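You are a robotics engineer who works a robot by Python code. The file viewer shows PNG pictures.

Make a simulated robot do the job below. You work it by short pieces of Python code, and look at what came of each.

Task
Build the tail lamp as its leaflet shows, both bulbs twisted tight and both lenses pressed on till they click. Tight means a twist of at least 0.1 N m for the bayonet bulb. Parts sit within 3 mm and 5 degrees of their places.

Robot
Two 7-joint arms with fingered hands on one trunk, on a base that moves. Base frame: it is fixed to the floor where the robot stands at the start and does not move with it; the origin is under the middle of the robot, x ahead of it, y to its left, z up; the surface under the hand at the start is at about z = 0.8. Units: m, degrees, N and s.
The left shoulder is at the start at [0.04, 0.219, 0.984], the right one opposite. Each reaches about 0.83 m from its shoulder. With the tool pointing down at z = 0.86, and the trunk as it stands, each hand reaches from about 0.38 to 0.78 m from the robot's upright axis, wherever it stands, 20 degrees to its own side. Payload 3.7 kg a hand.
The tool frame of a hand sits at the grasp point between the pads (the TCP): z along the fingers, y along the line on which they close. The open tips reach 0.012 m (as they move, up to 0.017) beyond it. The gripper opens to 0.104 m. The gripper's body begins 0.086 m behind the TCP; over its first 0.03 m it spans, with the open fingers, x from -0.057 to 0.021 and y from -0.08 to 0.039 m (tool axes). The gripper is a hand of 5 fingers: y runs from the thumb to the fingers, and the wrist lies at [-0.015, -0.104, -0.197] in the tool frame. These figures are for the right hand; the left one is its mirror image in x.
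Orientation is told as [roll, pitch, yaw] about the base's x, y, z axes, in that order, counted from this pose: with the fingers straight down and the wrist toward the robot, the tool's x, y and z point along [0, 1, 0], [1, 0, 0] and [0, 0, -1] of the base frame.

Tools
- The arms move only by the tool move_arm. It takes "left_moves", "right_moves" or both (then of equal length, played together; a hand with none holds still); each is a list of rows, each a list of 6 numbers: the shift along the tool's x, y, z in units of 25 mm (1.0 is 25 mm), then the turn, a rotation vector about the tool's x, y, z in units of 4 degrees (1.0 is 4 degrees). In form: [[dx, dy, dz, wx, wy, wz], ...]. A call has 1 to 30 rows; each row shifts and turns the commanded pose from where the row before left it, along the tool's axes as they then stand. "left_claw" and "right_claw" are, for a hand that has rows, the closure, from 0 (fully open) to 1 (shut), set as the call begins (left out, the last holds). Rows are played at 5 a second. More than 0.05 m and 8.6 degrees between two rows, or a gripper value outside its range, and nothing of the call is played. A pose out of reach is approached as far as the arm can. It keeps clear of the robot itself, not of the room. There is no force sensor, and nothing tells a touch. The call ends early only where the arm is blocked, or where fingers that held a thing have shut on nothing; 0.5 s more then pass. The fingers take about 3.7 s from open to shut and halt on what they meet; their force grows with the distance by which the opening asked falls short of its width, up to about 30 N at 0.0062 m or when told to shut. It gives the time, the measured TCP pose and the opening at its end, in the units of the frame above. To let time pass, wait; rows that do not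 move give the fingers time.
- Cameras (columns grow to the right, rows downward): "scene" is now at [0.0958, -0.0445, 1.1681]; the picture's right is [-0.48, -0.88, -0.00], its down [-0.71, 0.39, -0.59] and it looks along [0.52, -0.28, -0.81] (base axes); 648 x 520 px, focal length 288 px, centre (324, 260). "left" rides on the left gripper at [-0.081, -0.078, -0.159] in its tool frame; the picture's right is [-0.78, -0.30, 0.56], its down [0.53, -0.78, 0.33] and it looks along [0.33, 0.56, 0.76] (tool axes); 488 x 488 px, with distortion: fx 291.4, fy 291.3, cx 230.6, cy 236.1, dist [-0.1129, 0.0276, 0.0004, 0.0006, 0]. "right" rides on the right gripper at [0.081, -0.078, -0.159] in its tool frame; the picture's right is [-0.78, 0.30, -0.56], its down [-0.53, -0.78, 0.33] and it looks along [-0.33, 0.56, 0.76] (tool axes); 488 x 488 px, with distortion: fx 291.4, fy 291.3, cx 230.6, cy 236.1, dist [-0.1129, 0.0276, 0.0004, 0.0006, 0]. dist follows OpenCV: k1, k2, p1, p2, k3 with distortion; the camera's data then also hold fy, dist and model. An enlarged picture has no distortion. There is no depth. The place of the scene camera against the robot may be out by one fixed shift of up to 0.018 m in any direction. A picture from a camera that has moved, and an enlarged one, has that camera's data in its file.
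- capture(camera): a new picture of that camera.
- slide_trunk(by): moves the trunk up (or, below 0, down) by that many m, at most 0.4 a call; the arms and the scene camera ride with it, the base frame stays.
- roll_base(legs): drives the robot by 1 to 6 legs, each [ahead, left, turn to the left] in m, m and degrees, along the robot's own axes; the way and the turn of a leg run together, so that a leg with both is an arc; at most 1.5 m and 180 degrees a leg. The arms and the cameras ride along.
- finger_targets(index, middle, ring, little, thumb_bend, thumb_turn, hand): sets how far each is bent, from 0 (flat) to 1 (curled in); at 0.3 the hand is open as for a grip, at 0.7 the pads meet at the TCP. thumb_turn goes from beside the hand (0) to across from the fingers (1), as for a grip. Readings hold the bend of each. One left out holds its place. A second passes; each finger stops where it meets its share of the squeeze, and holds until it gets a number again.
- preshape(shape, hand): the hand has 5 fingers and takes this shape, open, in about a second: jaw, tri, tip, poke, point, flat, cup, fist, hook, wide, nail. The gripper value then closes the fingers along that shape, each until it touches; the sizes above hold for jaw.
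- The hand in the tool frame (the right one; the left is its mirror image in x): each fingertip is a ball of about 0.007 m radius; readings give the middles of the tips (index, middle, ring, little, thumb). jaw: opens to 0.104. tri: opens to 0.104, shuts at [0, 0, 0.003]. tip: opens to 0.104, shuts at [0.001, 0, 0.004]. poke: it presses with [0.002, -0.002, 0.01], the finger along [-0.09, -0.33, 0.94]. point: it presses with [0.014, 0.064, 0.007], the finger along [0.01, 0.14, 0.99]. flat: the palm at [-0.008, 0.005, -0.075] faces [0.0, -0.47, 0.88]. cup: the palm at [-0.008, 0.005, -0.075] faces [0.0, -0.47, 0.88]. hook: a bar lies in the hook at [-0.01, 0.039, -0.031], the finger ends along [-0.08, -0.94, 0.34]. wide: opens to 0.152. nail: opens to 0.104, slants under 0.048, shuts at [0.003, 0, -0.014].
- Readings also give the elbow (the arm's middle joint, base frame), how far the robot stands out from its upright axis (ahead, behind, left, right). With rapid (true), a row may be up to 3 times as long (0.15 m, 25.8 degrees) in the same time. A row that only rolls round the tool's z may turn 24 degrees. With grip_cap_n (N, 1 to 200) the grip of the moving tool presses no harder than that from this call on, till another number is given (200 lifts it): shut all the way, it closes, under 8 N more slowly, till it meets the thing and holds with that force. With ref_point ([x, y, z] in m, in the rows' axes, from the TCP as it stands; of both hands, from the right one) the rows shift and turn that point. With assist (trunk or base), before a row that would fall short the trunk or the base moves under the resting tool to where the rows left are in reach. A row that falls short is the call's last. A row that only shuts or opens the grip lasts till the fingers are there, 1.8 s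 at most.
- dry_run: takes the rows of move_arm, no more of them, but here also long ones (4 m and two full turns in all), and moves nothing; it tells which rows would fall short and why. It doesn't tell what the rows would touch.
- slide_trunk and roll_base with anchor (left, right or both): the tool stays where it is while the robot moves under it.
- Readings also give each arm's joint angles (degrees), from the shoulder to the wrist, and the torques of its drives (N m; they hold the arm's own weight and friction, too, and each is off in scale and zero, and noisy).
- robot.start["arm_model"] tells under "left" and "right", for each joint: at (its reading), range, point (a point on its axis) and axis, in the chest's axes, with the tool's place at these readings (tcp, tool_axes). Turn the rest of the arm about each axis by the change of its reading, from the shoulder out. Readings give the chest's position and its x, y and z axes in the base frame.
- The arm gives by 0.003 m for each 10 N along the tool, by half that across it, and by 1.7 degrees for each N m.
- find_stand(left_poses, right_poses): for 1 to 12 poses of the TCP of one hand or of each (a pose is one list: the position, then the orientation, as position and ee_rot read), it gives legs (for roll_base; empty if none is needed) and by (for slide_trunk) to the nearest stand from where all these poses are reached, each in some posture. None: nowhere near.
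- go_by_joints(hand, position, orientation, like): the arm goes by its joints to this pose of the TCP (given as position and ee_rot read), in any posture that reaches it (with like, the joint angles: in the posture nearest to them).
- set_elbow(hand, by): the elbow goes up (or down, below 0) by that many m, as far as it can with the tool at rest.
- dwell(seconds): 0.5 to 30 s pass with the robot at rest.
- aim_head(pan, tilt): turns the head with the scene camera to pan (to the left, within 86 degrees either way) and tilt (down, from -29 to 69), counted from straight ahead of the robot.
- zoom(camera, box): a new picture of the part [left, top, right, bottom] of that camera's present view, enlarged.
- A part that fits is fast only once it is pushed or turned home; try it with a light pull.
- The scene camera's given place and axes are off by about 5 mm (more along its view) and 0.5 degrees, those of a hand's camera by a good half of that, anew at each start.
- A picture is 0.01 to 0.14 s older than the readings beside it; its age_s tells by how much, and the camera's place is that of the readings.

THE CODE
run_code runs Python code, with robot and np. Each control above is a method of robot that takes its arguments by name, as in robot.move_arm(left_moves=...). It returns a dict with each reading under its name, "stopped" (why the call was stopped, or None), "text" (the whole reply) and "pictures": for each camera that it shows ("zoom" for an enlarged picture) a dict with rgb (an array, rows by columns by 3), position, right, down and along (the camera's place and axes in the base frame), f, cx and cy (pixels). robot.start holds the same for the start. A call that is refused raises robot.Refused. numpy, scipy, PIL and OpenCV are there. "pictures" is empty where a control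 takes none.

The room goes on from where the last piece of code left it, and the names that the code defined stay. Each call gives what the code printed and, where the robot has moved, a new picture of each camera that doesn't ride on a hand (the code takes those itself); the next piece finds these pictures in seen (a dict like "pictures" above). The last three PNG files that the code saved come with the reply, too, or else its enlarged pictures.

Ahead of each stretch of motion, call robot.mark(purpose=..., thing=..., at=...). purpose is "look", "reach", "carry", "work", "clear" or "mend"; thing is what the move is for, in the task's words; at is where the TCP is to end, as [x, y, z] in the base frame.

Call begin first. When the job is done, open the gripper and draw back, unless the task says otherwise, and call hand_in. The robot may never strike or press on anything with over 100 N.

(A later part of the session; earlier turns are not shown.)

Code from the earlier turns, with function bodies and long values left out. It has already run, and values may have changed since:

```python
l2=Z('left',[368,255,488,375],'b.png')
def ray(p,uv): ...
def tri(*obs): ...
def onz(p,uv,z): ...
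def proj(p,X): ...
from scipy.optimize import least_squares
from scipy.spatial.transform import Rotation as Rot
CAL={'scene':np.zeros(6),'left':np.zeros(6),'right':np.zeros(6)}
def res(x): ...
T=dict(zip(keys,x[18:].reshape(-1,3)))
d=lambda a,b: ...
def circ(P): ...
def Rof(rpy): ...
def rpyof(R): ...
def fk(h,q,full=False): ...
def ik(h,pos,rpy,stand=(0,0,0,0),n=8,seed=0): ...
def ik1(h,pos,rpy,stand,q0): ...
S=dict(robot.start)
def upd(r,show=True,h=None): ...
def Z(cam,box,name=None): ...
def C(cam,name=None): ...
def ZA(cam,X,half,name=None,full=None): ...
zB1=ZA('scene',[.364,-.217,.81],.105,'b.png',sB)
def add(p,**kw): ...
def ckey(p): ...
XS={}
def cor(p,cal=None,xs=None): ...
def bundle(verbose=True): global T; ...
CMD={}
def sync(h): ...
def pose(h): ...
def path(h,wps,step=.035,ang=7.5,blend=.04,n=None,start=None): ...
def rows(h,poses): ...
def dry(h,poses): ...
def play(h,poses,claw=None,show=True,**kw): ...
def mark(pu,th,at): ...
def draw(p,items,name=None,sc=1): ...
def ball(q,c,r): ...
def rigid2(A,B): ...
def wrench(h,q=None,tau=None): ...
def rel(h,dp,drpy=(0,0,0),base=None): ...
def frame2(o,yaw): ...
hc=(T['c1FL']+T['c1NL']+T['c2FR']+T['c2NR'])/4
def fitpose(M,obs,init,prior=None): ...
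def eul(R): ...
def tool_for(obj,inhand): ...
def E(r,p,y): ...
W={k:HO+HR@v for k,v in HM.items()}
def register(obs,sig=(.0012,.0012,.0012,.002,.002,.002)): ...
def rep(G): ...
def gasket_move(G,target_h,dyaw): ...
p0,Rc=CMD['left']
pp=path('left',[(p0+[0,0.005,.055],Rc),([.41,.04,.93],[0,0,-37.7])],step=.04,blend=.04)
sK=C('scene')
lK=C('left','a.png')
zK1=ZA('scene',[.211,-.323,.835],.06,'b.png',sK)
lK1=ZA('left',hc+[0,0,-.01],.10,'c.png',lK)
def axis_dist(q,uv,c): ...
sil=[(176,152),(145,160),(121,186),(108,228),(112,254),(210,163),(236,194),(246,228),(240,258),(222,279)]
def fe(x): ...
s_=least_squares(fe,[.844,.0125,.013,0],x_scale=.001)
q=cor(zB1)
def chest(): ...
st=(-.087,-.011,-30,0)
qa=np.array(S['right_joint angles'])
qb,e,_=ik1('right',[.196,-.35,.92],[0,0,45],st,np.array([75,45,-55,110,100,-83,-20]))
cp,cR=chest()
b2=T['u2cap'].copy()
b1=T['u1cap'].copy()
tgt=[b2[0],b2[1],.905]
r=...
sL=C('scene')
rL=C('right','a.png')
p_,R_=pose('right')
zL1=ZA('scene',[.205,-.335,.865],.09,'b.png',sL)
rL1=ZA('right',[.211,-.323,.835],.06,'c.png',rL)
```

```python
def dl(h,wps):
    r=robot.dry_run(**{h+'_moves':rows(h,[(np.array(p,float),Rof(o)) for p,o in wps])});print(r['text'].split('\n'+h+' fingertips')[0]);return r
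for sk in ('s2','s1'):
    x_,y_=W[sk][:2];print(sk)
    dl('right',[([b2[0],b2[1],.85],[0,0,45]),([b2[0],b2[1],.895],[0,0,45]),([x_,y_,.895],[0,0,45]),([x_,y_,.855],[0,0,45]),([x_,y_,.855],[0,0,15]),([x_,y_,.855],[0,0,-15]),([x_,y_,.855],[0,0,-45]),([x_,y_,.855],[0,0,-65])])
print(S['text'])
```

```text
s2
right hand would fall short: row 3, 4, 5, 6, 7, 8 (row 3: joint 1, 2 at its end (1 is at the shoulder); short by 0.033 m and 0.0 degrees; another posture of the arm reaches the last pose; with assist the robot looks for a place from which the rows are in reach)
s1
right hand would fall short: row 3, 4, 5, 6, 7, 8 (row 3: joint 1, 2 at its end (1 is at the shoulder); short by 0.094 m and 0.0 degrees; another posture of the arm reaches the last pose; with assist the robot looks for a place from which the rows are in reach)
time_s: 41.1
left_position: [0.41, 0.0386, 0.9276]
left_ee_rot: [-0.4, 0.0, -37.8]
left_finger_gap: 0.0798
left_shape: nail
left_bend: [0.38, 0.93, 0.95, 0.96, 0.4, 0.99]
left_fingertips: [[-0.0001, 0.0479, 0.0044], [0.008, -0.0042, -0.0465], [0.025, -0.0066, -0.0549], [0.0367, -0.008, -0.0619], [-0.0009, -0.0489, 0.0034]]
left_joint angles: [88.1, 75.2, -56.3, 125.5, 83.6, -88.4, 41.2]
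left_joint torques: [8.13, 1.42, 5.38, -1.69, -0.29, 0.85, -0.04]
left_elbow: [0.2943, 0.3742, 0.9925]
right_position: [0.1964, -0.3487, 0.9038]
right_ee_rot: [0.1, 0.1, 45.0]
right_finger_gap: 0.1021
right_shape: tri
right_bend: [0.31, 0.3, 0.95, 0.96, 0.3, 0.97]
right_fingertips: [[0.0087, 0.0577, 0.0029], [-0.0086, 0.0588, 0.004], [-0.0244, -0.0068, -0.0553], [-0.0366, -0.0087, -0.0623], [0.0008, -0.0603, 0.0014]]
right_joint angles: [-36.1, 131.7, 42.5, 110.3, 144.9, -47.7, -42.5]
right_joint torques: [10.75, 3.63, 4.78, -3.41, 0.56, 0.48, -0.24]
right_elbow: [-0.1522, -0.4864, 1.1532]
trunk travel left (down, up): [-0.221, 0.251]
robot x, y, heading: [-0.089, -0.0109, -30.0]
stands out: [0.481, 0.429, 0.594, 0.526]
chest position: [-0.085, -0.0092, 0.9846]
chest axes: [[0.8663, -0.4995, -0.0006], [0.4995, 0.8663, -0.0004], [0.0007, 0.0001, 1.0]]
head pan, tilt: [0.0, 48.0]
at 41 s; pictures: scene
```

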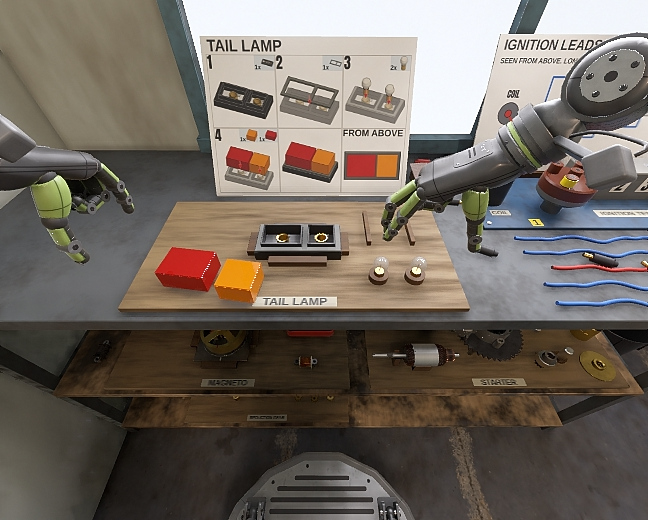

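```python
s1w,s2w=W['s1'],W['s2']
RP=[([*b1[:2],.85],45),([*b1[:2],.85],60),([*b1[:2],.89],60),([*s1w[:2],.89],60),([*s1w[:2],.89],45),([*s1w[:2],.855],45),([*s1w[:2],.855],0),([*s1w[:2],.855],-45),([*s2w[:2],.855],45),([*s2w[:2],.855],0),([*s2w[:2],.855],-45)]
LP=[([.382,-.032,.835],-37),([.318,-.096,.835],-38),([*s2w[:2],.90],-30),([*s2w[:2],.855],-30)]
for st in [(-.087,-.011,-15,0),(-.087,-.011,-10,0),(-.087,-.011,-5,0)]:
    print(st)
    for h,PP in (('left',LP),('right',RP)):
        q=np.array(S[h+'_joint angles'])
        for pos,yw in PP:
            q,e,el=ik1(h,pos,[0,0,yw],st,q);print(' ',h,np.round(pos,2),yw,np.round(q).astype(int),round(e,2),el.round(2))
```

```text
(-0.087, -0.011, -15, 0)
  left [ 0.38 -0.03  0.84] -37 [ 84  44 -73 121  63 -81  53] 0.0 [ 0.28  0.43 -0.02]
  left [ 0.32 -0.1   0.84] -38 [ 92  31 -82 124  62 -84  70] 0.0 [0.32 0.37 0.01]
  left [ 0.34 -0.25  0.9 ] -30 [105   1 -86  88  69 -84  73] 0.0 [0.35 0.21 0.08]
  left [ 0.34 -0.25  0.86] -30 [103   2 -92  91  67 -79  78] 0.0 [0.35 0.21 0.07]
  right [ 0.23 -0.3   0.85] 45 [-28 118  30 126 122 -39 -19] 0.0 [ 0.13 -0.49  0.13]
  right [ 0.23 -0.3   0.85] 60 [-39 117  41 120 131 -48 -40] 0.0 [ 0.15 -0.49  0.11]
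  right [ 0.23 -0.3   0.89] 60 [-38 116  47 118 133 -55 -37] 0.0 [ 0.14 -0.49  0.12]
  right [ 0.37 -0.19  0.89] 60 [-60 146  66  92 133 -50 -31] 0.0 [ 0.28 -0.38  0.13]
  right [ 0.37 -0.19  0.89] 45 [-58 145  65  99 119 -45  -6] 0.0 [ 0.27 -0.38  0.14]
  right [ 0.37 -0.19  0.86] 45 [-60 145  61 100 116 -40  -5] 0.0 [ 0.28 -0.38  0.13]
  right [ 0.37 -0.19  0.86] 0 [-66 147  74 111  73 -64  70] 0.13 [ 0.29 -0.37  0.11]
  right [ 0.37 -0.19  0.86] -45 [-66 147  77 115  73 -87 110] 6.24 [ 0.29 -0.37  0.11]
  right [ 0.34 -0.25  0.86] 45 [-53 135  54 106 122 -39 -15] 0.0 [ 0.24 -0.43  0.13]
  right [ 0.34 -0.25  0.86] 0 [-52 139  57 119  77 -53  67] 0.0 [ 0.24 -0.41  0.15]
  right [ 0.34 -0.25  0.86] -45 [-66 147  76 115  73 -93 110] 0.75 [ 0.29 -0.37  0.11]
(-0.087, -0.011, -10, 0)
  left [ 0.38 -0.03  0.84] -37 [ 84  37 -74 116  63 -80  51] 0.0 [ 0.3   0.4  -0.02]
  left [ 0.32 -0.1   0.84] -38 [ 91  25 -81 120  61 -83  67] 0.0 [0.33 0.34 0.01]
  left [ 0.34 -0.25  0.9 ] -30 [104  -5 -85  83  69 -82  70] 0.0 [0.34 0.18 0.08]
  left [ 0.34 -0.25  0.86] -30 [102  -4 -90  86  67 -78  74] 0.0 [0.35 0.18 0.06]
  right [ 0.23 -0.3   0.85] 45 [-19 108  24 130 114 -46 -14] 0.0 [ 0.09 -0.51  0.1 ]
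  right [ 0.23 -0.3   0.85] 60 [-29 108  34 124 126 -52 -36] 0.0 [ 0.11 -0.51  0.09]
  right [ 0.23 -0.3   0.89] 60 [-29 108  42 121 128 -59 -33] 0.0 [ 0.11 -0.51  0.09]
  right [ 0.37 -0.19  0.89] 60 [-55 140  59  97 134 -47 -30] 0.0 [ 0.25 -0.41  0.14]
  right [ 0.37 -0.19  0.89] 45 [-52 139  58 103 119 -43  -4] 0.0 [ 0.24 -0.41  0.15]
  right [ 0.37 -0.19  0.86] 45 [-54 140  55 105 116 -37  -3] 0.0 [ 0.25 -0.41  0.14]
  right [ 0.37 -0.19  0.86] 0 [-57 143  63 115  75 -59  75] 0.0 [ 0.27 -0.39  0.14]
  right [ 0.37 -0.19  0.86] -45 [-66 147  76 114  74 -92 113] 3.55 [ 0.29 -0.37  0.11]
  right [ 0.34 -0.25  0.86] 45 [-49 128  50 110 118 -40 -11] 0.0 [ 0.21 -0.46  0.13]
  right [ 0.34 -0.25  0.86] 0 [-46 133  51 123  76 -53  70] 0.0 [ 0.21 -0.44  0.15]
  right [ 0.34 -0.25  0.86] -45 [-57 145  65 118  77 -88 115] 0.0 [ 0.27 -0.38  0.14]
(-0.087, -0.011, -5, 0)
  left [ 0.38 -0.03  0.84] -37 [ 85  30 -74 112  63 -79  48] 0.0 [ 0.32  0.37 -0.02]
  left [ 0.32 -0.1   0.84] -38 [ 90  20 -81 116  61 -82  64] 0.0 [0.35 0.31 0.  ]
  left [ 0.34 -0.25  0.9 ] -30 [106 -10 -86  79  71 -79  67] 0.0 [0.34 0.15 0.08]
  left [ 0.34 -0.25  0.86] -30 [102 -10 -90  81  68 -76  71] 0.0 [0.34 0.15 0.07]
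  right [ 0.23 -0.3   0.85] 45 [-28  90  42 133 104 -63  -7] 0.0 [ 0.06 -0.53  0.01]
  right [ 0.23 -0.3   0.85] 60 [-28  95  39 127 117 -63 -28] 0.0 [ 0.07 -0.53  0.03]
  right [ 0.23 -0.3   0.89] 60 [-24  97  42 125 122 -67 -27] 0.0 [ 0.07 -0.53  0.04]
  right [ 0.37 -0.19  0.89] 60 [-49 134  53 102 133 -46 -28] 0.0 [ 0.22 -0.43  0.14]
  right [ 0.37 -0.19  0.89] 45 [-46 134  51 108 118 -41  -2] 0.0 [ 0.21 -0.43  0.15]
  right [ 0.37 -0.19  0.86] 45 [-48 134  48 110 115 -36  -1] 0.0 [ 0.22 -0.43  0.15]
  right [ 0.37 -0.19  0.86] 0 [-51 138  57 120  75 -59  77] 0.0 [ 0.24 -0.41  0.15]
  right [ 0.37 -0.19  0.86] -45 [-66 147  75 114  75 -97 117] 0.84 [ 0.29 -0.37  0.11]
  right [ 0.34 -0.25  0.86] 45 [-46 120  48 115 112 -44  -7] 0.0 [ 0.17 -0.48  0.11]
  right [ 0.34 -0.25  0.86] 0 [-40 127  45 127  75 -55  71] 0.0 [ 0.18 -0.46  0.15]
  right [ 0.34 -0.25  0.86] -45 [-52 140  59 123  79 -88 117] 0.0 [ 0.25 -0.41  0.15]
at 41 s; pictures: none, as the robot has not moved
```

```python
rL2=ZA('right',[.34,-.15,.83],.14,'a.png',rL)
rL3=Z('right',[270,340,380,450],'b.png')
rL4=Z('right',[160,320,260,420],'c.png')
q=cor(rL1);print(proj(q,np.array([T['u1cap'],T['u1fil'],T['u2cap'],T['u2fil']])))
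q=cor(rL2);print({k:proj(q,T[k]).round() for k in ['c1FL','c1NL','c1NR','c2NR','s1','s2','hNR','aFR','aNR','aNL','rFL','rNL']})
```

```text
[[255.0316 144.2017]
 [282.483  125.4208]
 [220.4113 364.2443]
 [249.0006 354.8254]]
{'c1FL': array([343., 289.]), 'c1NL': array([286., 253.]), 'c1NR': array([279., 336.]), 'c2NR': array([273., 417.]), 's1': array([304., 319.]), 's2': array([300., 406.]), 'hNR': array([242., 435.]), 'aFR': array([226., 218.]), 'aNR': array([147., 157.]), 'aNL': array([173., 107.]), 'rFL': array([285., 102.]), 'rNL': array([223.,  47.])}
at 41 s; pictures: a.png, b.png, c.png
```

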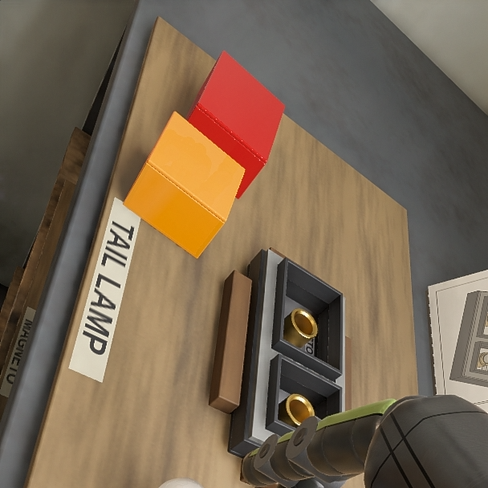

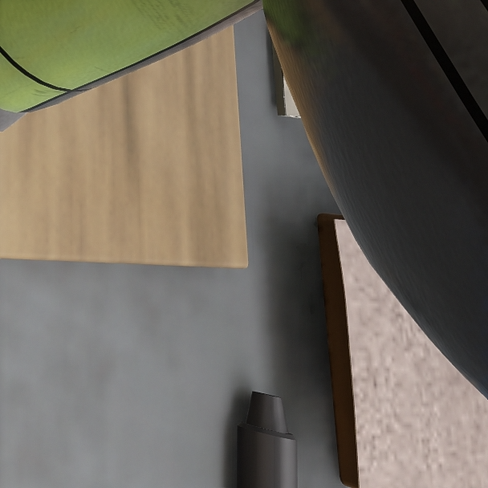

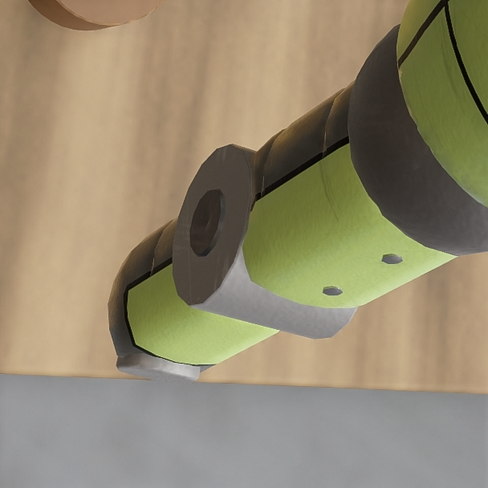

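```python
add(rL1,u1cap=(255.5,150),u1fil=(284,130),u2cap=(223.5,369),u2fil=(251.5,359))
add(rL2,c1FL=(343,293),c1NL=(286,258),c1NR=(279,341),c2NR=(274,421),s1=(304.5,323),s2=(300.5,410),aFR=(226,223),aNR=(147,162),aNL=(174,111),rFL=(286,106),rNL=(224,51),bFL=(407,209))
add(rL3,bFR=(247,264))
Told=dict(T);bundle(False)
print({k:((T[k]-Told[k])*1000).round(1) for k in ['u2cap','s1','rFL']})
print('bulb in tool',R_.T@(T['u2cap']-p_),XS[ckey(rL)]*1000)
X,e=tri((cor(zL1),(197,160)),(cor(rL1),(413,68)));print('index',R_.T@(X-p_),e)
b2=T['u2cap'].copy();b1=T['u1cap'].copy()
pp=path('right',[([b2[0],b2[1],.852],[0,0,45])],n=15)
pp=[(np.r_[p[:2],.9038-(.9038-.852)*f],R) for (p,R),f in zip(pp,[.02,.05,.09,.13,.18,.24,.31,.39,.48,.59,.71,.82,.91,.97,1])]
r=dry('right',pp)
if 'every row' in r['text']:
    mark('reach','bulb',pp[-1][0])
    r=play('right',pp,claw=.6);print(wrench('right'))
sM=C('scene');rM=C('right');p_,R_=pose('right')
zM1=ZA('scene',p_+[0,0,-.005],.06,'b.png',sM)
rM1=ZA('right',p_+[0,0,-.01],.05,'c.png',rM)
```

```text
cost 168.73653142989147 359 max 4.543780913421358
scene [ 2.2322 -0.7575 -2.2567] [ 0.2269  0.0503 -0.272 ] sd [1.8677 2.8009 3.5277]
left [ 0.4819  1.297  -4.5045] [ 0.0377  0.1745 -0.0381] sd [1.2478 0.9668 1.6668]
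right [-5.0208 -2.3888 -0.2867] [-0.2543  0.0942 -0.2033] sd [1.3389 1.029  1.6478]
[ 0.6888 -1.6706  5.1658] [-0.9286 -0.45   -0.1799]
{'u2cap': array([ 0.3, -0.2, -0.9]), 's1': array([ 0.3, -0.1, -0.9]), 'rFL': array([ 0.3,  0.1, -1. ])}
bulb in tool [-0.0009 -0.0006  0.0756] [ 0.0617 -0.1596 -0.3028  0.57   -0.0989  0.0113]
index [0.0108 0.0554 0.0053] [np.float64(0.8), np.float64(0.8)]
15 every row is in reach
right fingertips at the last pose, as now bent (base frame): [[0.231, -0.304, 0.85], [0.244, -0.316, 0.849], [0.209, -0.374, 0.908], [0.215, -0.383, 0.915], [0.154, -0.394, 0.851]]
stopped None t 45.7
right [0.1976, -0.3504, 0.8531] [0.1, 0.0, 44.8] gap 0.0421 q [-43.5, 129.6, 43.2, 113.0, 137.8, -42.2, -41.3] tau [12.11, 3.59, 5.09, -2.56, 0.46, 0.46, -0.22]
 meas-cmd mm [ 1.2 -0.6  1.1] deg [ 0.07  0.07 -0.2 ] bend [0.54, 0.54, 0.95, 0.96, 0.53, 1.0] 
 tips [[0.0082, 0.0279, 0.0037], [-0.0086, 0.0279, 0.0025], [-0.0244, -0.0068, -0.0553], [-0.0365, -0.0074, -0.0613], [-0.0003, -0.0276, 0.0033]] chest [-0.0849, -0.0092, 0.9845]
[-0.9577  0.1816 -0.4123]
at 46 s; pictures: scene, b.png, c.png
```

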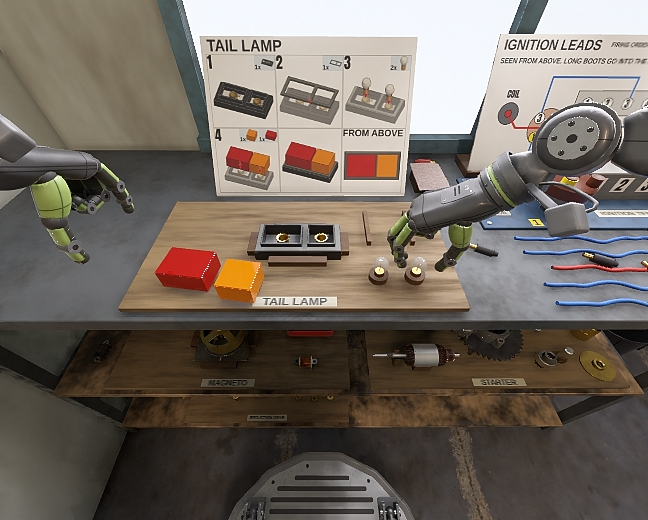

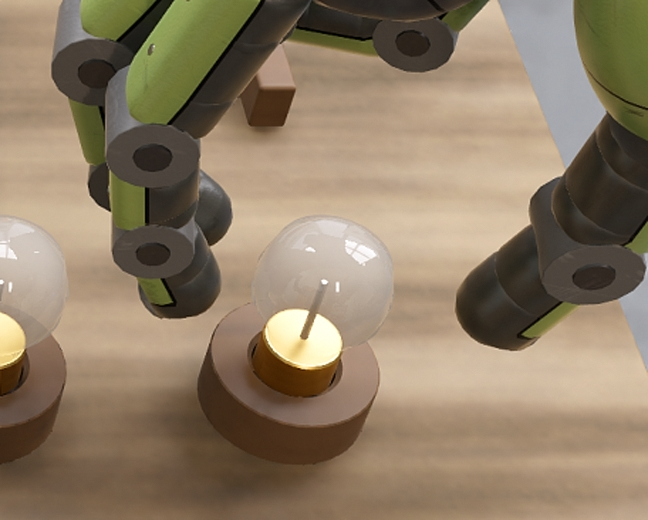

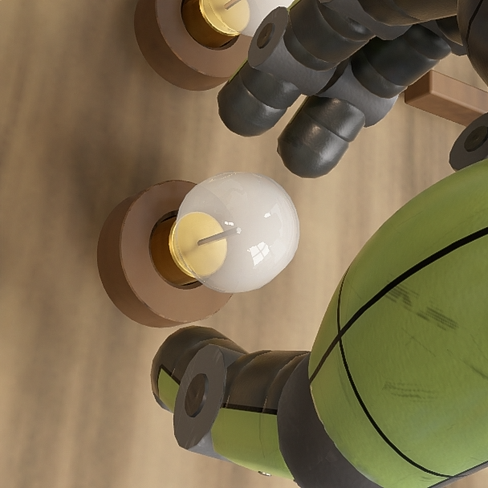

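```python
for n_,a,b in [('thumb',(499,307),(191,367)),('index',(180,279),(250,104)),('middle',(193,210),(310,145)),('cap',(303.5,339),(199,243)),('fil',(324,283),(238,230))]:
    X,e=tri((cor(zM1),a),(cor(rM1),b));print(n_,X,e,(R_.T@(X-p_)*1000).round(1))
print(T['u2cap'],T['u2fil'])
```

```text
thumb [ 0.1726 -0.3687  0.8495] [np.float64(0.5), np.float64(0.5)] [  4.6 -30.7   3.6]
index [ 0.2072 -0.3239  0.8484] [np.float64(0.2), np.float64(0.2)] [12.  25.5  4.7]
middle [ 0.2187 -0.3364  0.8494] [np.float64(0.4), np.float64(0.4)] [-4.9 24.8  3.7]
cap [ 0.1948 -0.3482  0.8303] [np.float64(0.1), np.float64(0.1)] [ 3.5 -0.4 22.9]
fil [ 0.1949 -0.3483  0.846 ] [np.float64(0.1), np.float64(0.1)] [ 3.4 -0.4  7.1]
[ 0.1964 -0.3498  0.8282] [ 0.1962 -0.3497  0.8441]
at 46 s; pictures: none, as the robot has not moved
```

```python
p0,Rc=CMD['right']
t1=(p0+Rc@np.array([-.0004,.0013,.0037]),Rc);GB2=t1
mark('reach','bulb',t1[0])
r=play('right',path('right',[t1],n=2)+[t1]*4,claw=1,grip_cap_n=14);print(wrench('right'))
sM=C('scene');rM=C('right');p_,R_=pose('right')
zM1=ZA('scene',p_+[0,0,-.005],.06,'b.png',sM)
rM1=ZA('right',p_+[0,0,-.01],.05,'c.png',rM)
```

```text
stopped None t 47.4
right [0.1969, -0.3511, 0.8499] [0.1, 0.1, 44.9] gap 0.0194 q [-44.0, 129.7, 43.2, 112.9, 137.7, -41.8, -41.5] tau [11.39, 3.34, 4.83, -2.71, 0.46, 0.44, -0.22]
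 meas-cmd mm [-0.7 -1.9  1.6] deg [ 0.    0.14 -0.1 ] bend [0.63, 0.64, 0.97, 0.98, 0.62, 1.0] 
 tips [[0.009, 0.0163, 0.0045], [-0.0088, 0.0146, 0.003], [-0.0251, -0.0068, -0.0583], [-0.0362, -0.0083, -0.0644], [0.0009, -0.0163, 0.0022]] chest [-0.0849, -0.0093, 0.9845]
[-0.9499  0.1948 -0.4222]
at 47 s; pictures: scene, b.png, c.png
```

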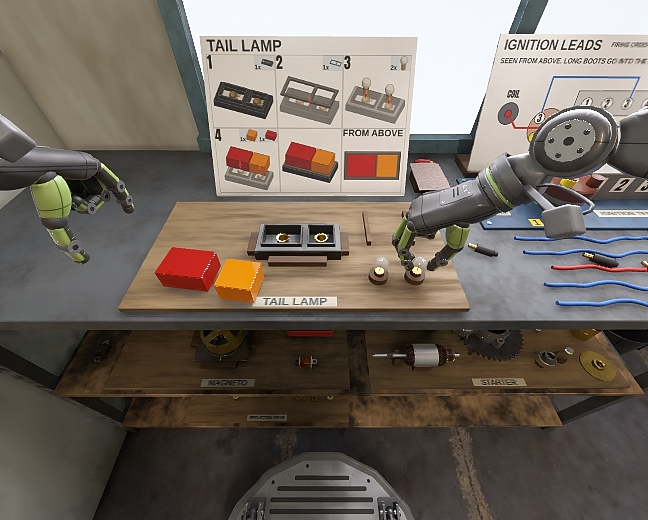

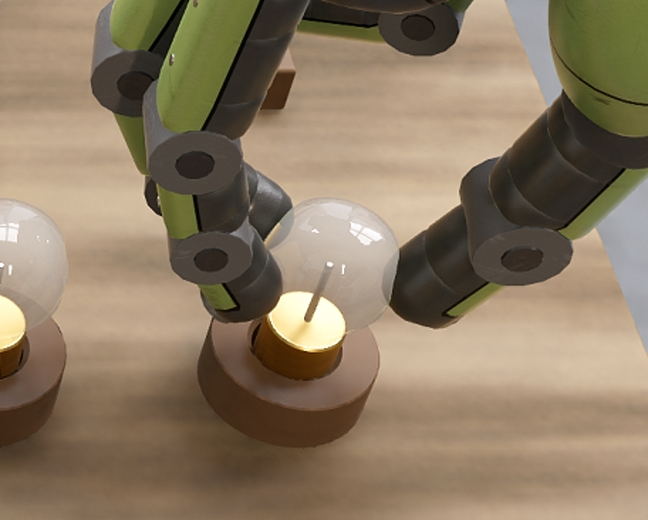

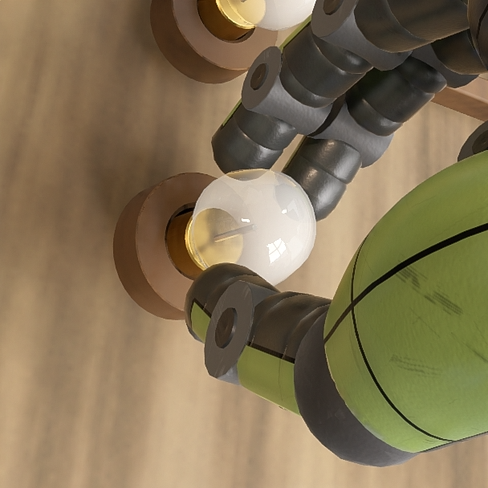

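```python
t2=rel('right',[0,0,.06])
mark('carry','bulb',t2[0])
r=play('right',path('right',[t2],step=.015));print(wrench('right'))
sN=C('scene');rN=C('right');p_,R_=pose('right')
zN1=ZA('scene',p_+[0,0,-.015],.05,'b.png',sN)
rN1=ZA('right',p_+[0,0,-.02],.04,'c.png',rN)
```

```text
stopped None t 49.3
right [0.1973, -0.3495, 0.9091] [0.0, 0.2, 44.8] gap 0.0186 q [-38.6, 130.0, 47.0, 109.6, 141.8, -50.2, -39.6] tau [10.94, 4.54, 5.34, -3.49, 0.6, 0.47, -0.24]
 meas-cmd mm [-0.3 -0.3  0.8] deg [-0.14  0.14 -0.2 ] bend [0.64, 0.65, 1.0, 1.0, 0.62, 1.0] 
 tips [[0.0086, 0.0146, 0.0045], [-0.0074, 0.0148, 0.0033], [-0.025, -0.0031, -0.0659], [-0.0374, -0.006, -0.0714], [0.0009, -0.0163, 0.0022]] chest [-0.085, -0.0092, 0.9845]
[-0.9874  0.2199 -0.4663]
at 49 s; pictures: scene, b.png, c.png
```

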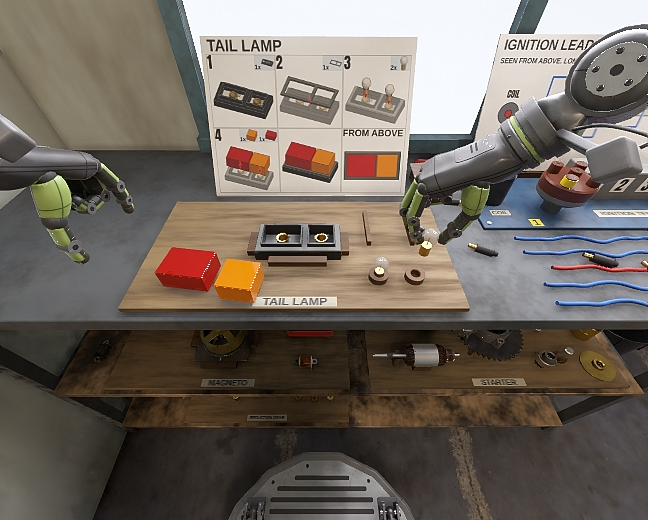

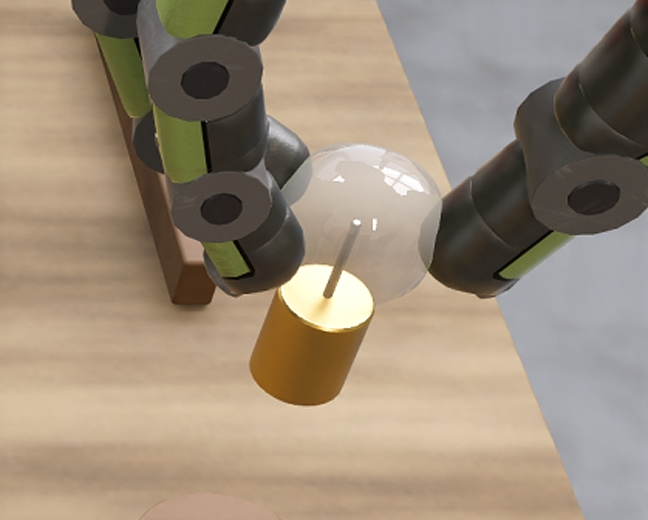

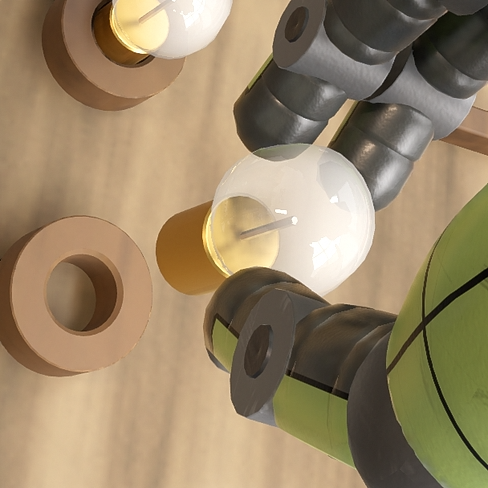

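```python
B={}
for n_,a,b in [('cap',(327,297),(241,236)),('fil',(357.5,223),(294,221)),('bot',(296,371),(190,252))]:
    X,e=tri((cor(zN1),a),(cor(rN1),b));B[n_]=R_.T@(X-p_);print(n_,X,e,(B[n_]*1000).round(1))
c0=np.r_[S['robot x, y, heading'][:2],0]
mark('carry','bulb',c0+E(0,0,20)@(p_-c0))
r=upd(robot.roll_base(legs=[[0,0,20]]));print(r['robot x, y, heading'],r['chest position']);sync('left');sync('right')
HEAD=S['robot x, y, heading'][2]
_Z,_C=Z,C
def Z(cam,box,name=None):
    p=_Z(cam,box,name);p['head']=HEAD;return p
def C(cam,name=None):
    p=_C(cam,name);p['head']=HEAD;return p
def cor(p,cal=None,xs=None):
    cal=cal or CAL; xs=XS if xs is None else xs
    c=cal[p['cam']]+xs.get(ckey(p),0)
    R=np.stack([p['right'],p['down'],p['along']],1)
    pos=p['position']+R@c[:3]
    R2=R@Rot.from_rotvec(c[3:]).as_matrix()
    st=p.get('stand',1)
    if p['cam']=='scene': pos=pos+Rot.from_euler('z',0 if st==0 else p.get('head',-30),degrees=True).apply(cal['srob'])
    if st==0:
        Rz=Rot.from_rotvec([0,0,cal['stand0'][2]]).as_matrix();pos=Rz@pos+np.r_[cal['stand0'][:2],0];R2=Rz@R2
    q={k:v for k,v in p.items()};q['position']=pos;q['right'],q['down'],q['along']=R2.T
    return q
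x_,y_=W['s1'][:2]
dl('right',[([x_,y_,.895],[0,0,65]),([x_,y_,.855],[0,0,65])]+[([x_,y_,.855],[0,0,a]) for a in (45,25,5,-15,-25,-35,-45)])
```

```text
cap [ 0.1952 -0.3487  0.8894] [np.float64(1.0), np.float64(1.0)] [ 2.1 -0.9 19.7]
fil [ 0.1951 -0.3491  0.9054] [np.float64(1.1), np.float64(1.1)] [ 1.9 -1.2  3.7]
bot [ 0.1953 -0.3485  0.8721] [np.float64(0.7), np.float64(0.7)] [ 2.1 -0.6 37. ]
stopped stopped in leg 1: the robot was blocked (the scanner: something stands in an arm's way); the commanded pose is now the measured one t 54.8
left [0.3713, 0.1886, 0.9264] [-0.3, -0.2, -19.9] gap 0.0798 q [88.2, 75.2, -56.3, 125.5, 83.6, -88.4, 41.2] tau [7.63, 0.71, 5.3, -1.52, -0.34, 0.83, -0.02]
right [0.2892, -0.2458, 0.9097] [0.0, 0.1, 62.7] gap 0.0167 q [-38.6, 130.1, 47.0, 109.5, 141.8, -50.2, -39.6] tau [11.34, 4.28, 4.99, -3.18, 0.54, 0.48, -0.2]
[-0.0898, -0.0062, -12.0] [-0.085, -0.009, 0.9845]
right hand would fall short: row 7, 8, 9 (row 7: joint 1, 2 at its end (1 is at the shoulder); short by 0.003 m and 11.0 degrees; another posture of the arm reaches the last pose; with assist the robot looks for a place from which the rows are in reach)
at 55 s; pictures: scene
```

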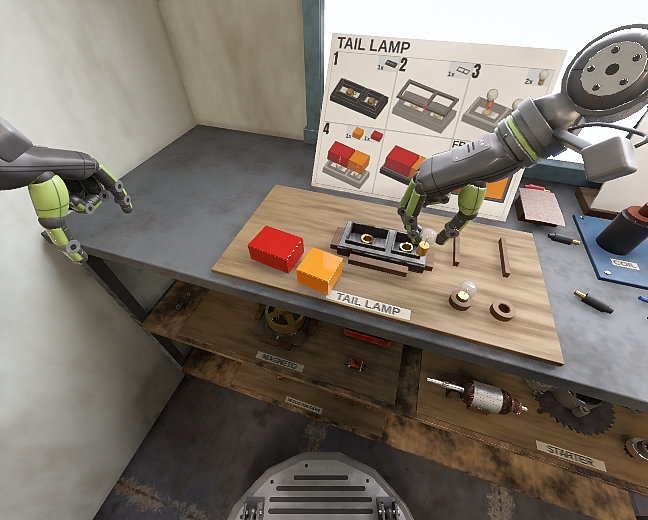

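```python
print(S['right_fingertips'],S['right_bend'])
sO=C('scene');rO=C('right','a.png');p_,R_=pose('right')
zO1=ZA('scene',p_+[0,0,-.015],.05,'b.png',sO)
rO1=ZA('right',p_+[0,0,-.02],.04,'c.png',rO)
```

```text
[[0.0086, 0.0146, 0.0045], [-0.0082, 0.0146, 0.0041], [-0.025, -0.0031, -0.0659], [-0.0374, -0.006, -0.0714], [0.0007, -0.0171, 0.0029]] [0.64, 0.65, 1.0, 1.0, 0.63, 1.0]
at 55 s; pictures: a.png, b.png, c.png
```

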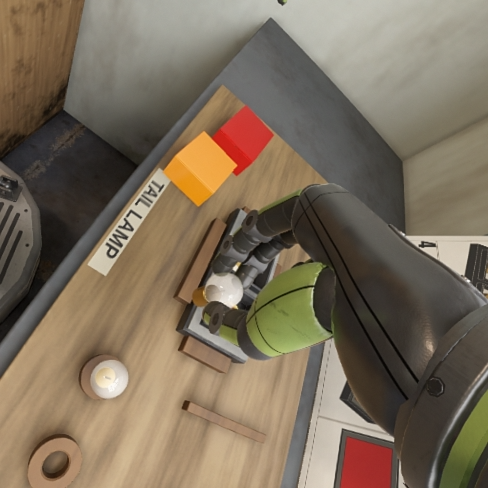

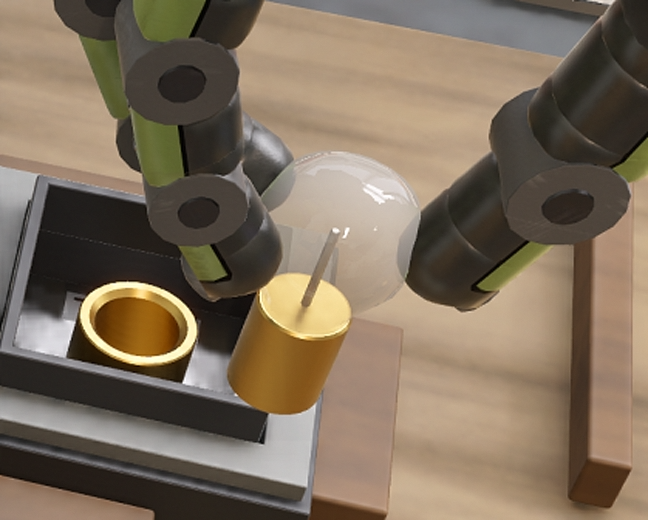

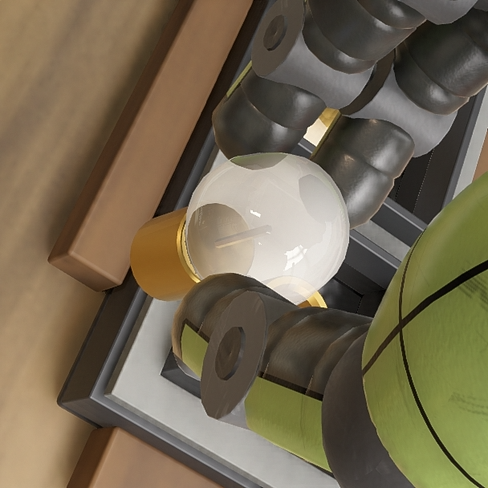

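```python
Rt=Rof([0,0,65]);tp=np.r_[W['s1'][:2],.8365]-Rt@B['bot']
pp=path('right',[(tp+[0,0,.025],Rt),(tp,Rt)],step=.025,blend=.02)
mark('carry','bulb',tp)
r=play('right',pp);print(wrench('right'))
sP=C('scene');rP=C('right','a.png');p_,R_=pose('right')
zP1=ZA('scene',W['s1']+[0,0,.012],.05,'b.png',sP)
rP1=ZA('right',W['s1']+[0,0,.012],.045,'c.png',rP)
```

```text
stopped None t 57.0
right [0.3739, -0.1939, 0.8724] [0.1, 0.1, 65.0] gap 0.0166 q [-57.2, 144.2, 58.4, 93.4, 139.3, -48.0, -40.4] tau [15.63, 0.73, 5.3, -2.8, 0.52, 0.47, -0.2]
 meas-cmd mm [-0.2 -1.  -1.1] deg [-0.05  0.13 -0.  ] bend [0.64, 0.64, 1.0, 1.0, 0.63, 1.0] 
 tips [[0.0086, 0.0146, 0.0045], [-0.0082, 0.0146, 0.0041], [-0.025, -0.0031, -0.0659], [-0.0374, -0.006, -0.0714], [0.0013, -0.0166, 0.0026]] chest [-0.0851, -0.0076, 0.9828]
[-0.9282  0.1715 -0.3796]
at 57 s; pictures: scene, a.png, b.png, c.png
```

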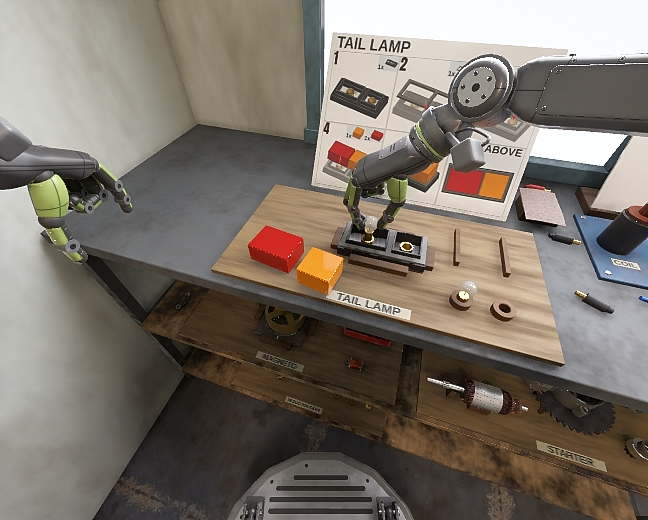

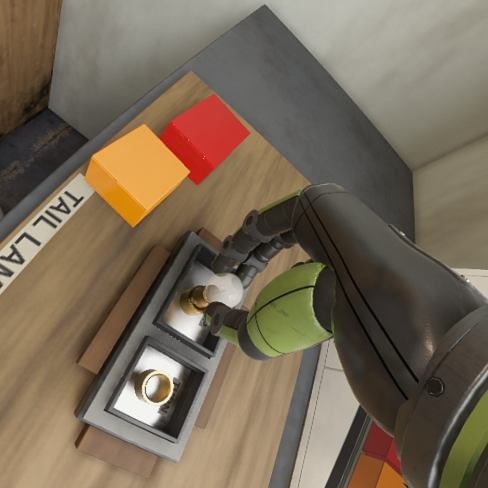

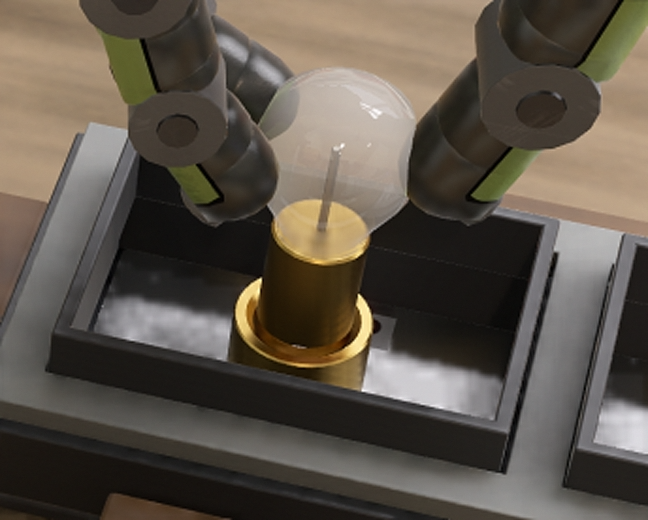

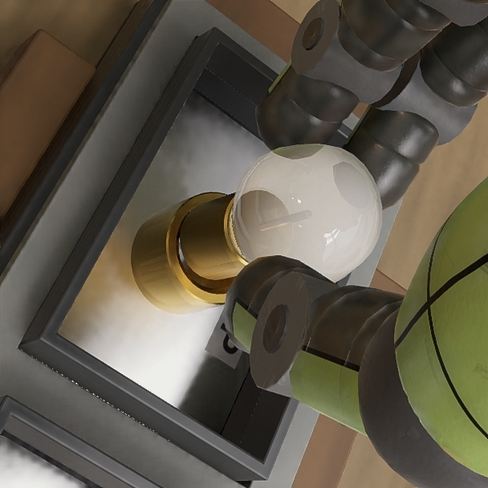

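```python
SG=(.002,.002,.002,.003,.003,.003)
register([(zP1,dict(c1NL=(52,330),c1NR=(507,430),c1FR=(559,219),c2FL=(624,234),c2NL=(573,446),s1=(303,320)))],SG)
register([(rP1,dict(c1NL=(218,26),c1NR=(35,347),c1FR=(268,480),c2NL=(5,396)))],SG)
def ring(q,c,r,ax=(0,0,1)):
    ax=np.array(ax,float);a=np.cross(ax,[1,0,0]);a/=np.linalg.norm(a);b=np.cross(ax,a);t=np.linspace(0,2*np.pi,60)[:,None];return proj(q,c+r*(np.cos(t)*a+np.sin(t)*b))
def bulbfit(pa,pb,cap,fil,sk):
    Xc,e=tri((cor(pa),cap[0]),(cor(pb),cap[1]));Xf,e2=tri((cor(pa),fil[0]),(cor(pb),fil[1]));ax=(Xf-Xc)/np.linalg.norm(Xf-Xc)
    print('cap-socket mm',((Xc-W[sk])*1000).round(1),e,'fil',((Xf-W[sk])*1000).round(1),e2,'tilt',np.degrees(ax[:2]).round(1))
    for p,n in ((pa,'b.png'),(pb,'c.png')):
        q=cor(p);draw(p,[(ring(q,W[sk],.0108),(0,255,0)),(ring(q,Xc,.0075,ax),(255,0,0)),(ring(q,Xc-.0175*ax,.0075,ax),(0,200,255))],n,1.5)
    return Xc,Xf,ax
Xc,Xf,ax=bulbfit(zP1,rP1,((321,230),(260,226)),((337,150),(308,213)),'s1')
```

```text
reg scene [ 1.8  2.7 -2.9] [ 0.19 -0.02 -0.02] res [ 0.4  0.7 -0.9  1.4 -0.1  0.8 -0.6 -0.8  1.7  0.6 -0.5 -2.8]
reg right [ 0.5 -0.4  2.2] [-0.22 -0.23  0.03] res [-2.5  0.   2.8 -5.7 -1.   2.8  0.2  3. ]
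cap-socket mm [-2.6  0.5 20.9] [np.float64(0.2), np.float64(0.2)] fil [-2.5  0.  36.7] [np.float64(0.2), np.float64(0.2)] tilt [ 0.4 -1.8]
at 57 s; pictures: b.png, c.png
```

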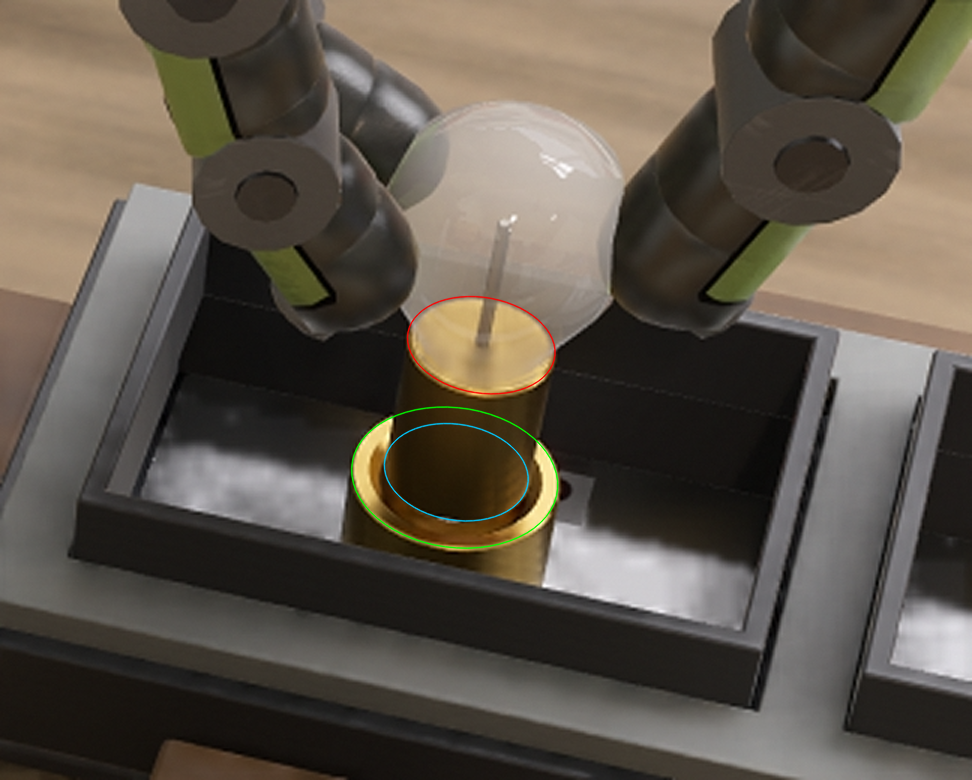

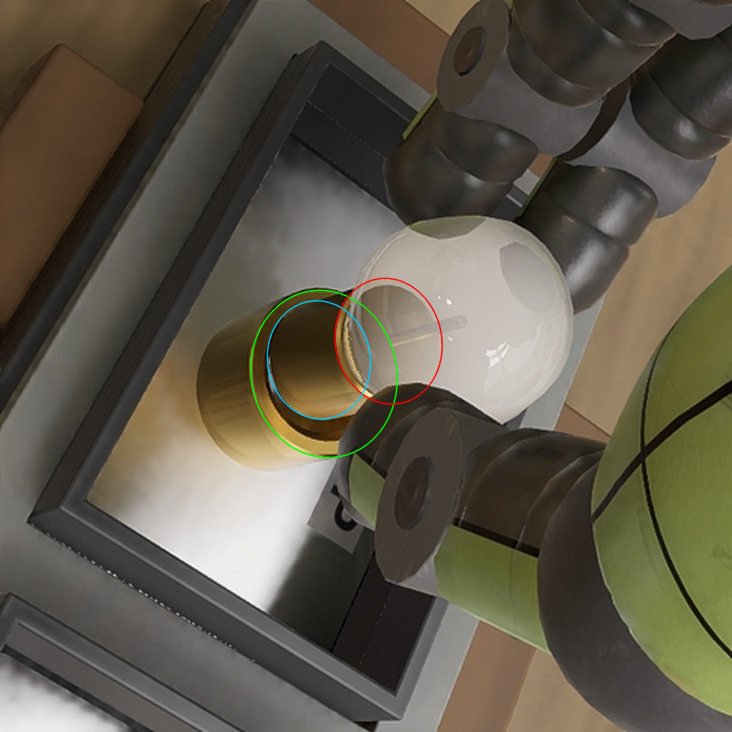

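```python
register([(rP1,dict(c1NL=(217,27),c1NR=(37,342),c1FR=(268,480),c2NL=(5,396),s1=(215,247.5)))],SG)
Xc,Xf,ax=bulbfit(zP1,rP1,((321,231),(260,228.5)),((337,150),(308,214)),'s1')
print(p_+R_@B['cap']-W['s1'],CMD['right'][0]+R_@B['cap']-W['s1'])
```

```text
reg right [0.2 0.3 1.3] [-0.03 -0.11  0.  ] res [-1.9 -0.6  1.2 -2.1 -1.6  1.4  0.8  1.2  1.3  0. ]
cap-socket mm [-1.9  0.2 20. ] [np.float64(0.1), np.float64(0.1)] fil [-2.1 -0.2 36.2] [np.float64(0.2), np.float64(0.2)] tilt [-0.6 -1.2]
[-0.0004 -0.0013  0.0219] [-0.0002 -0.0003  0.023 ]
at 57 s; pictures: b.png, c.png
```

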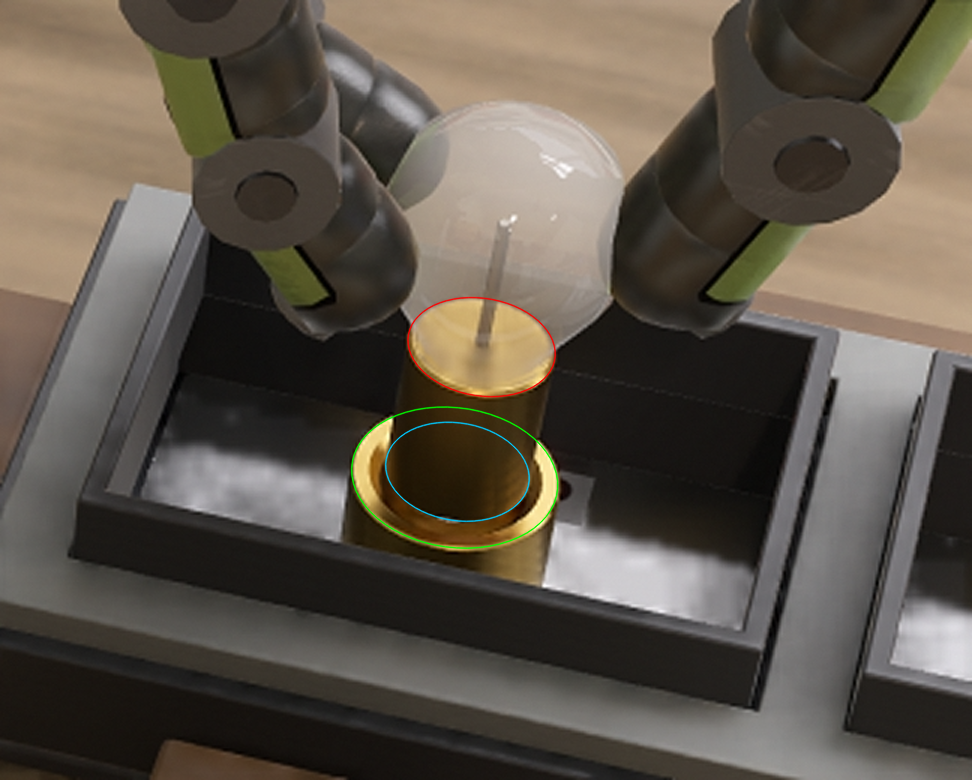

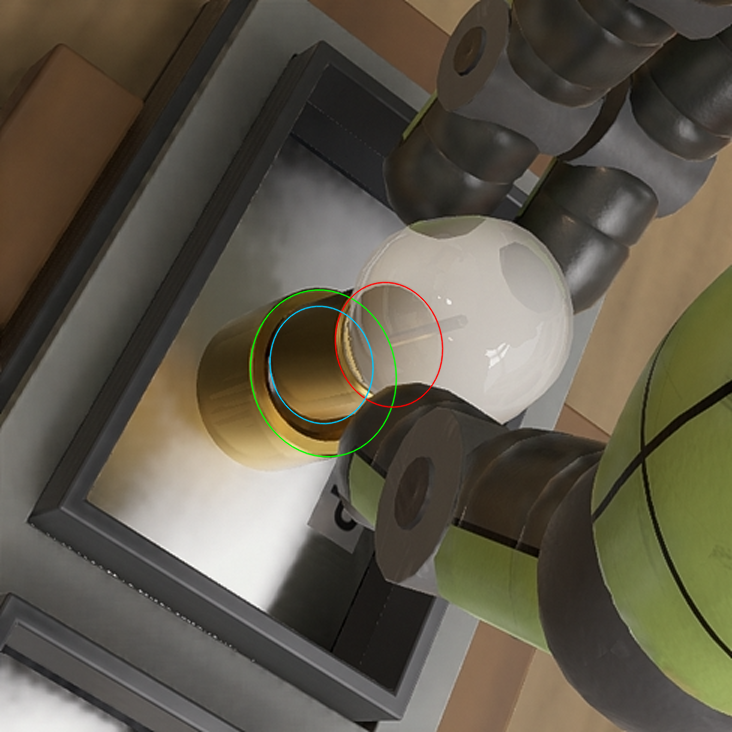

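```python
pp=[rel('right',[.0012,-.0003,-.0005]),rel('right',[.0015,-.0004,-.002]),rel('right',[.0015,-.0004,-.005]),rel('right',[.0015,-.0004,-.008]),rel('right',[.0015,-.0004,-.0105])]
mark('carry','bulb',pp[-1][0])
r=play('right',pp);print(wrench('right'))
sP=C('scene');rP=C('right');p_,R_=pose('right')
zP1=ZA('scene',W['s1']+[0,0,.012],.05,'b.png',sP)
rP1=ZA('right',W['s1']+[0,0,.012],.045,'c.png',rP)
```

```text
stopped None t 58.3
right [0.374, -0.1955, 0.8647] [0.1, 0.1, 65.0] gap 0.0166 q [-58.1, 144.1, 58.1, 93.6, 138.8, -47.1, -40.8] tau [14.41, 0.51, 5.15, -2.38, 0.38, 0.41, -0.25]
 meas-cmd mm [-1.6 -2.2  1.7] deg [-0.05  0.13 -0.  ] bend [0.64, 0.64, 1.0, 1.0, 0.63, 1.0] 
 tips [[0.0086, 0.0146, 0.0045], [-0.0082, 0.0146, 0.0041], [-0.025, -0.0031, -0.0659], [-0.0374, -0.006, -0.0714], [0.0013, -0.0166, 0.0026]] chest [-0.085, -0.0076, 0.9828]
[-0.8011  0.0897 -0.3806]
at 58 s; pictures: scene, b.png, c.png
```

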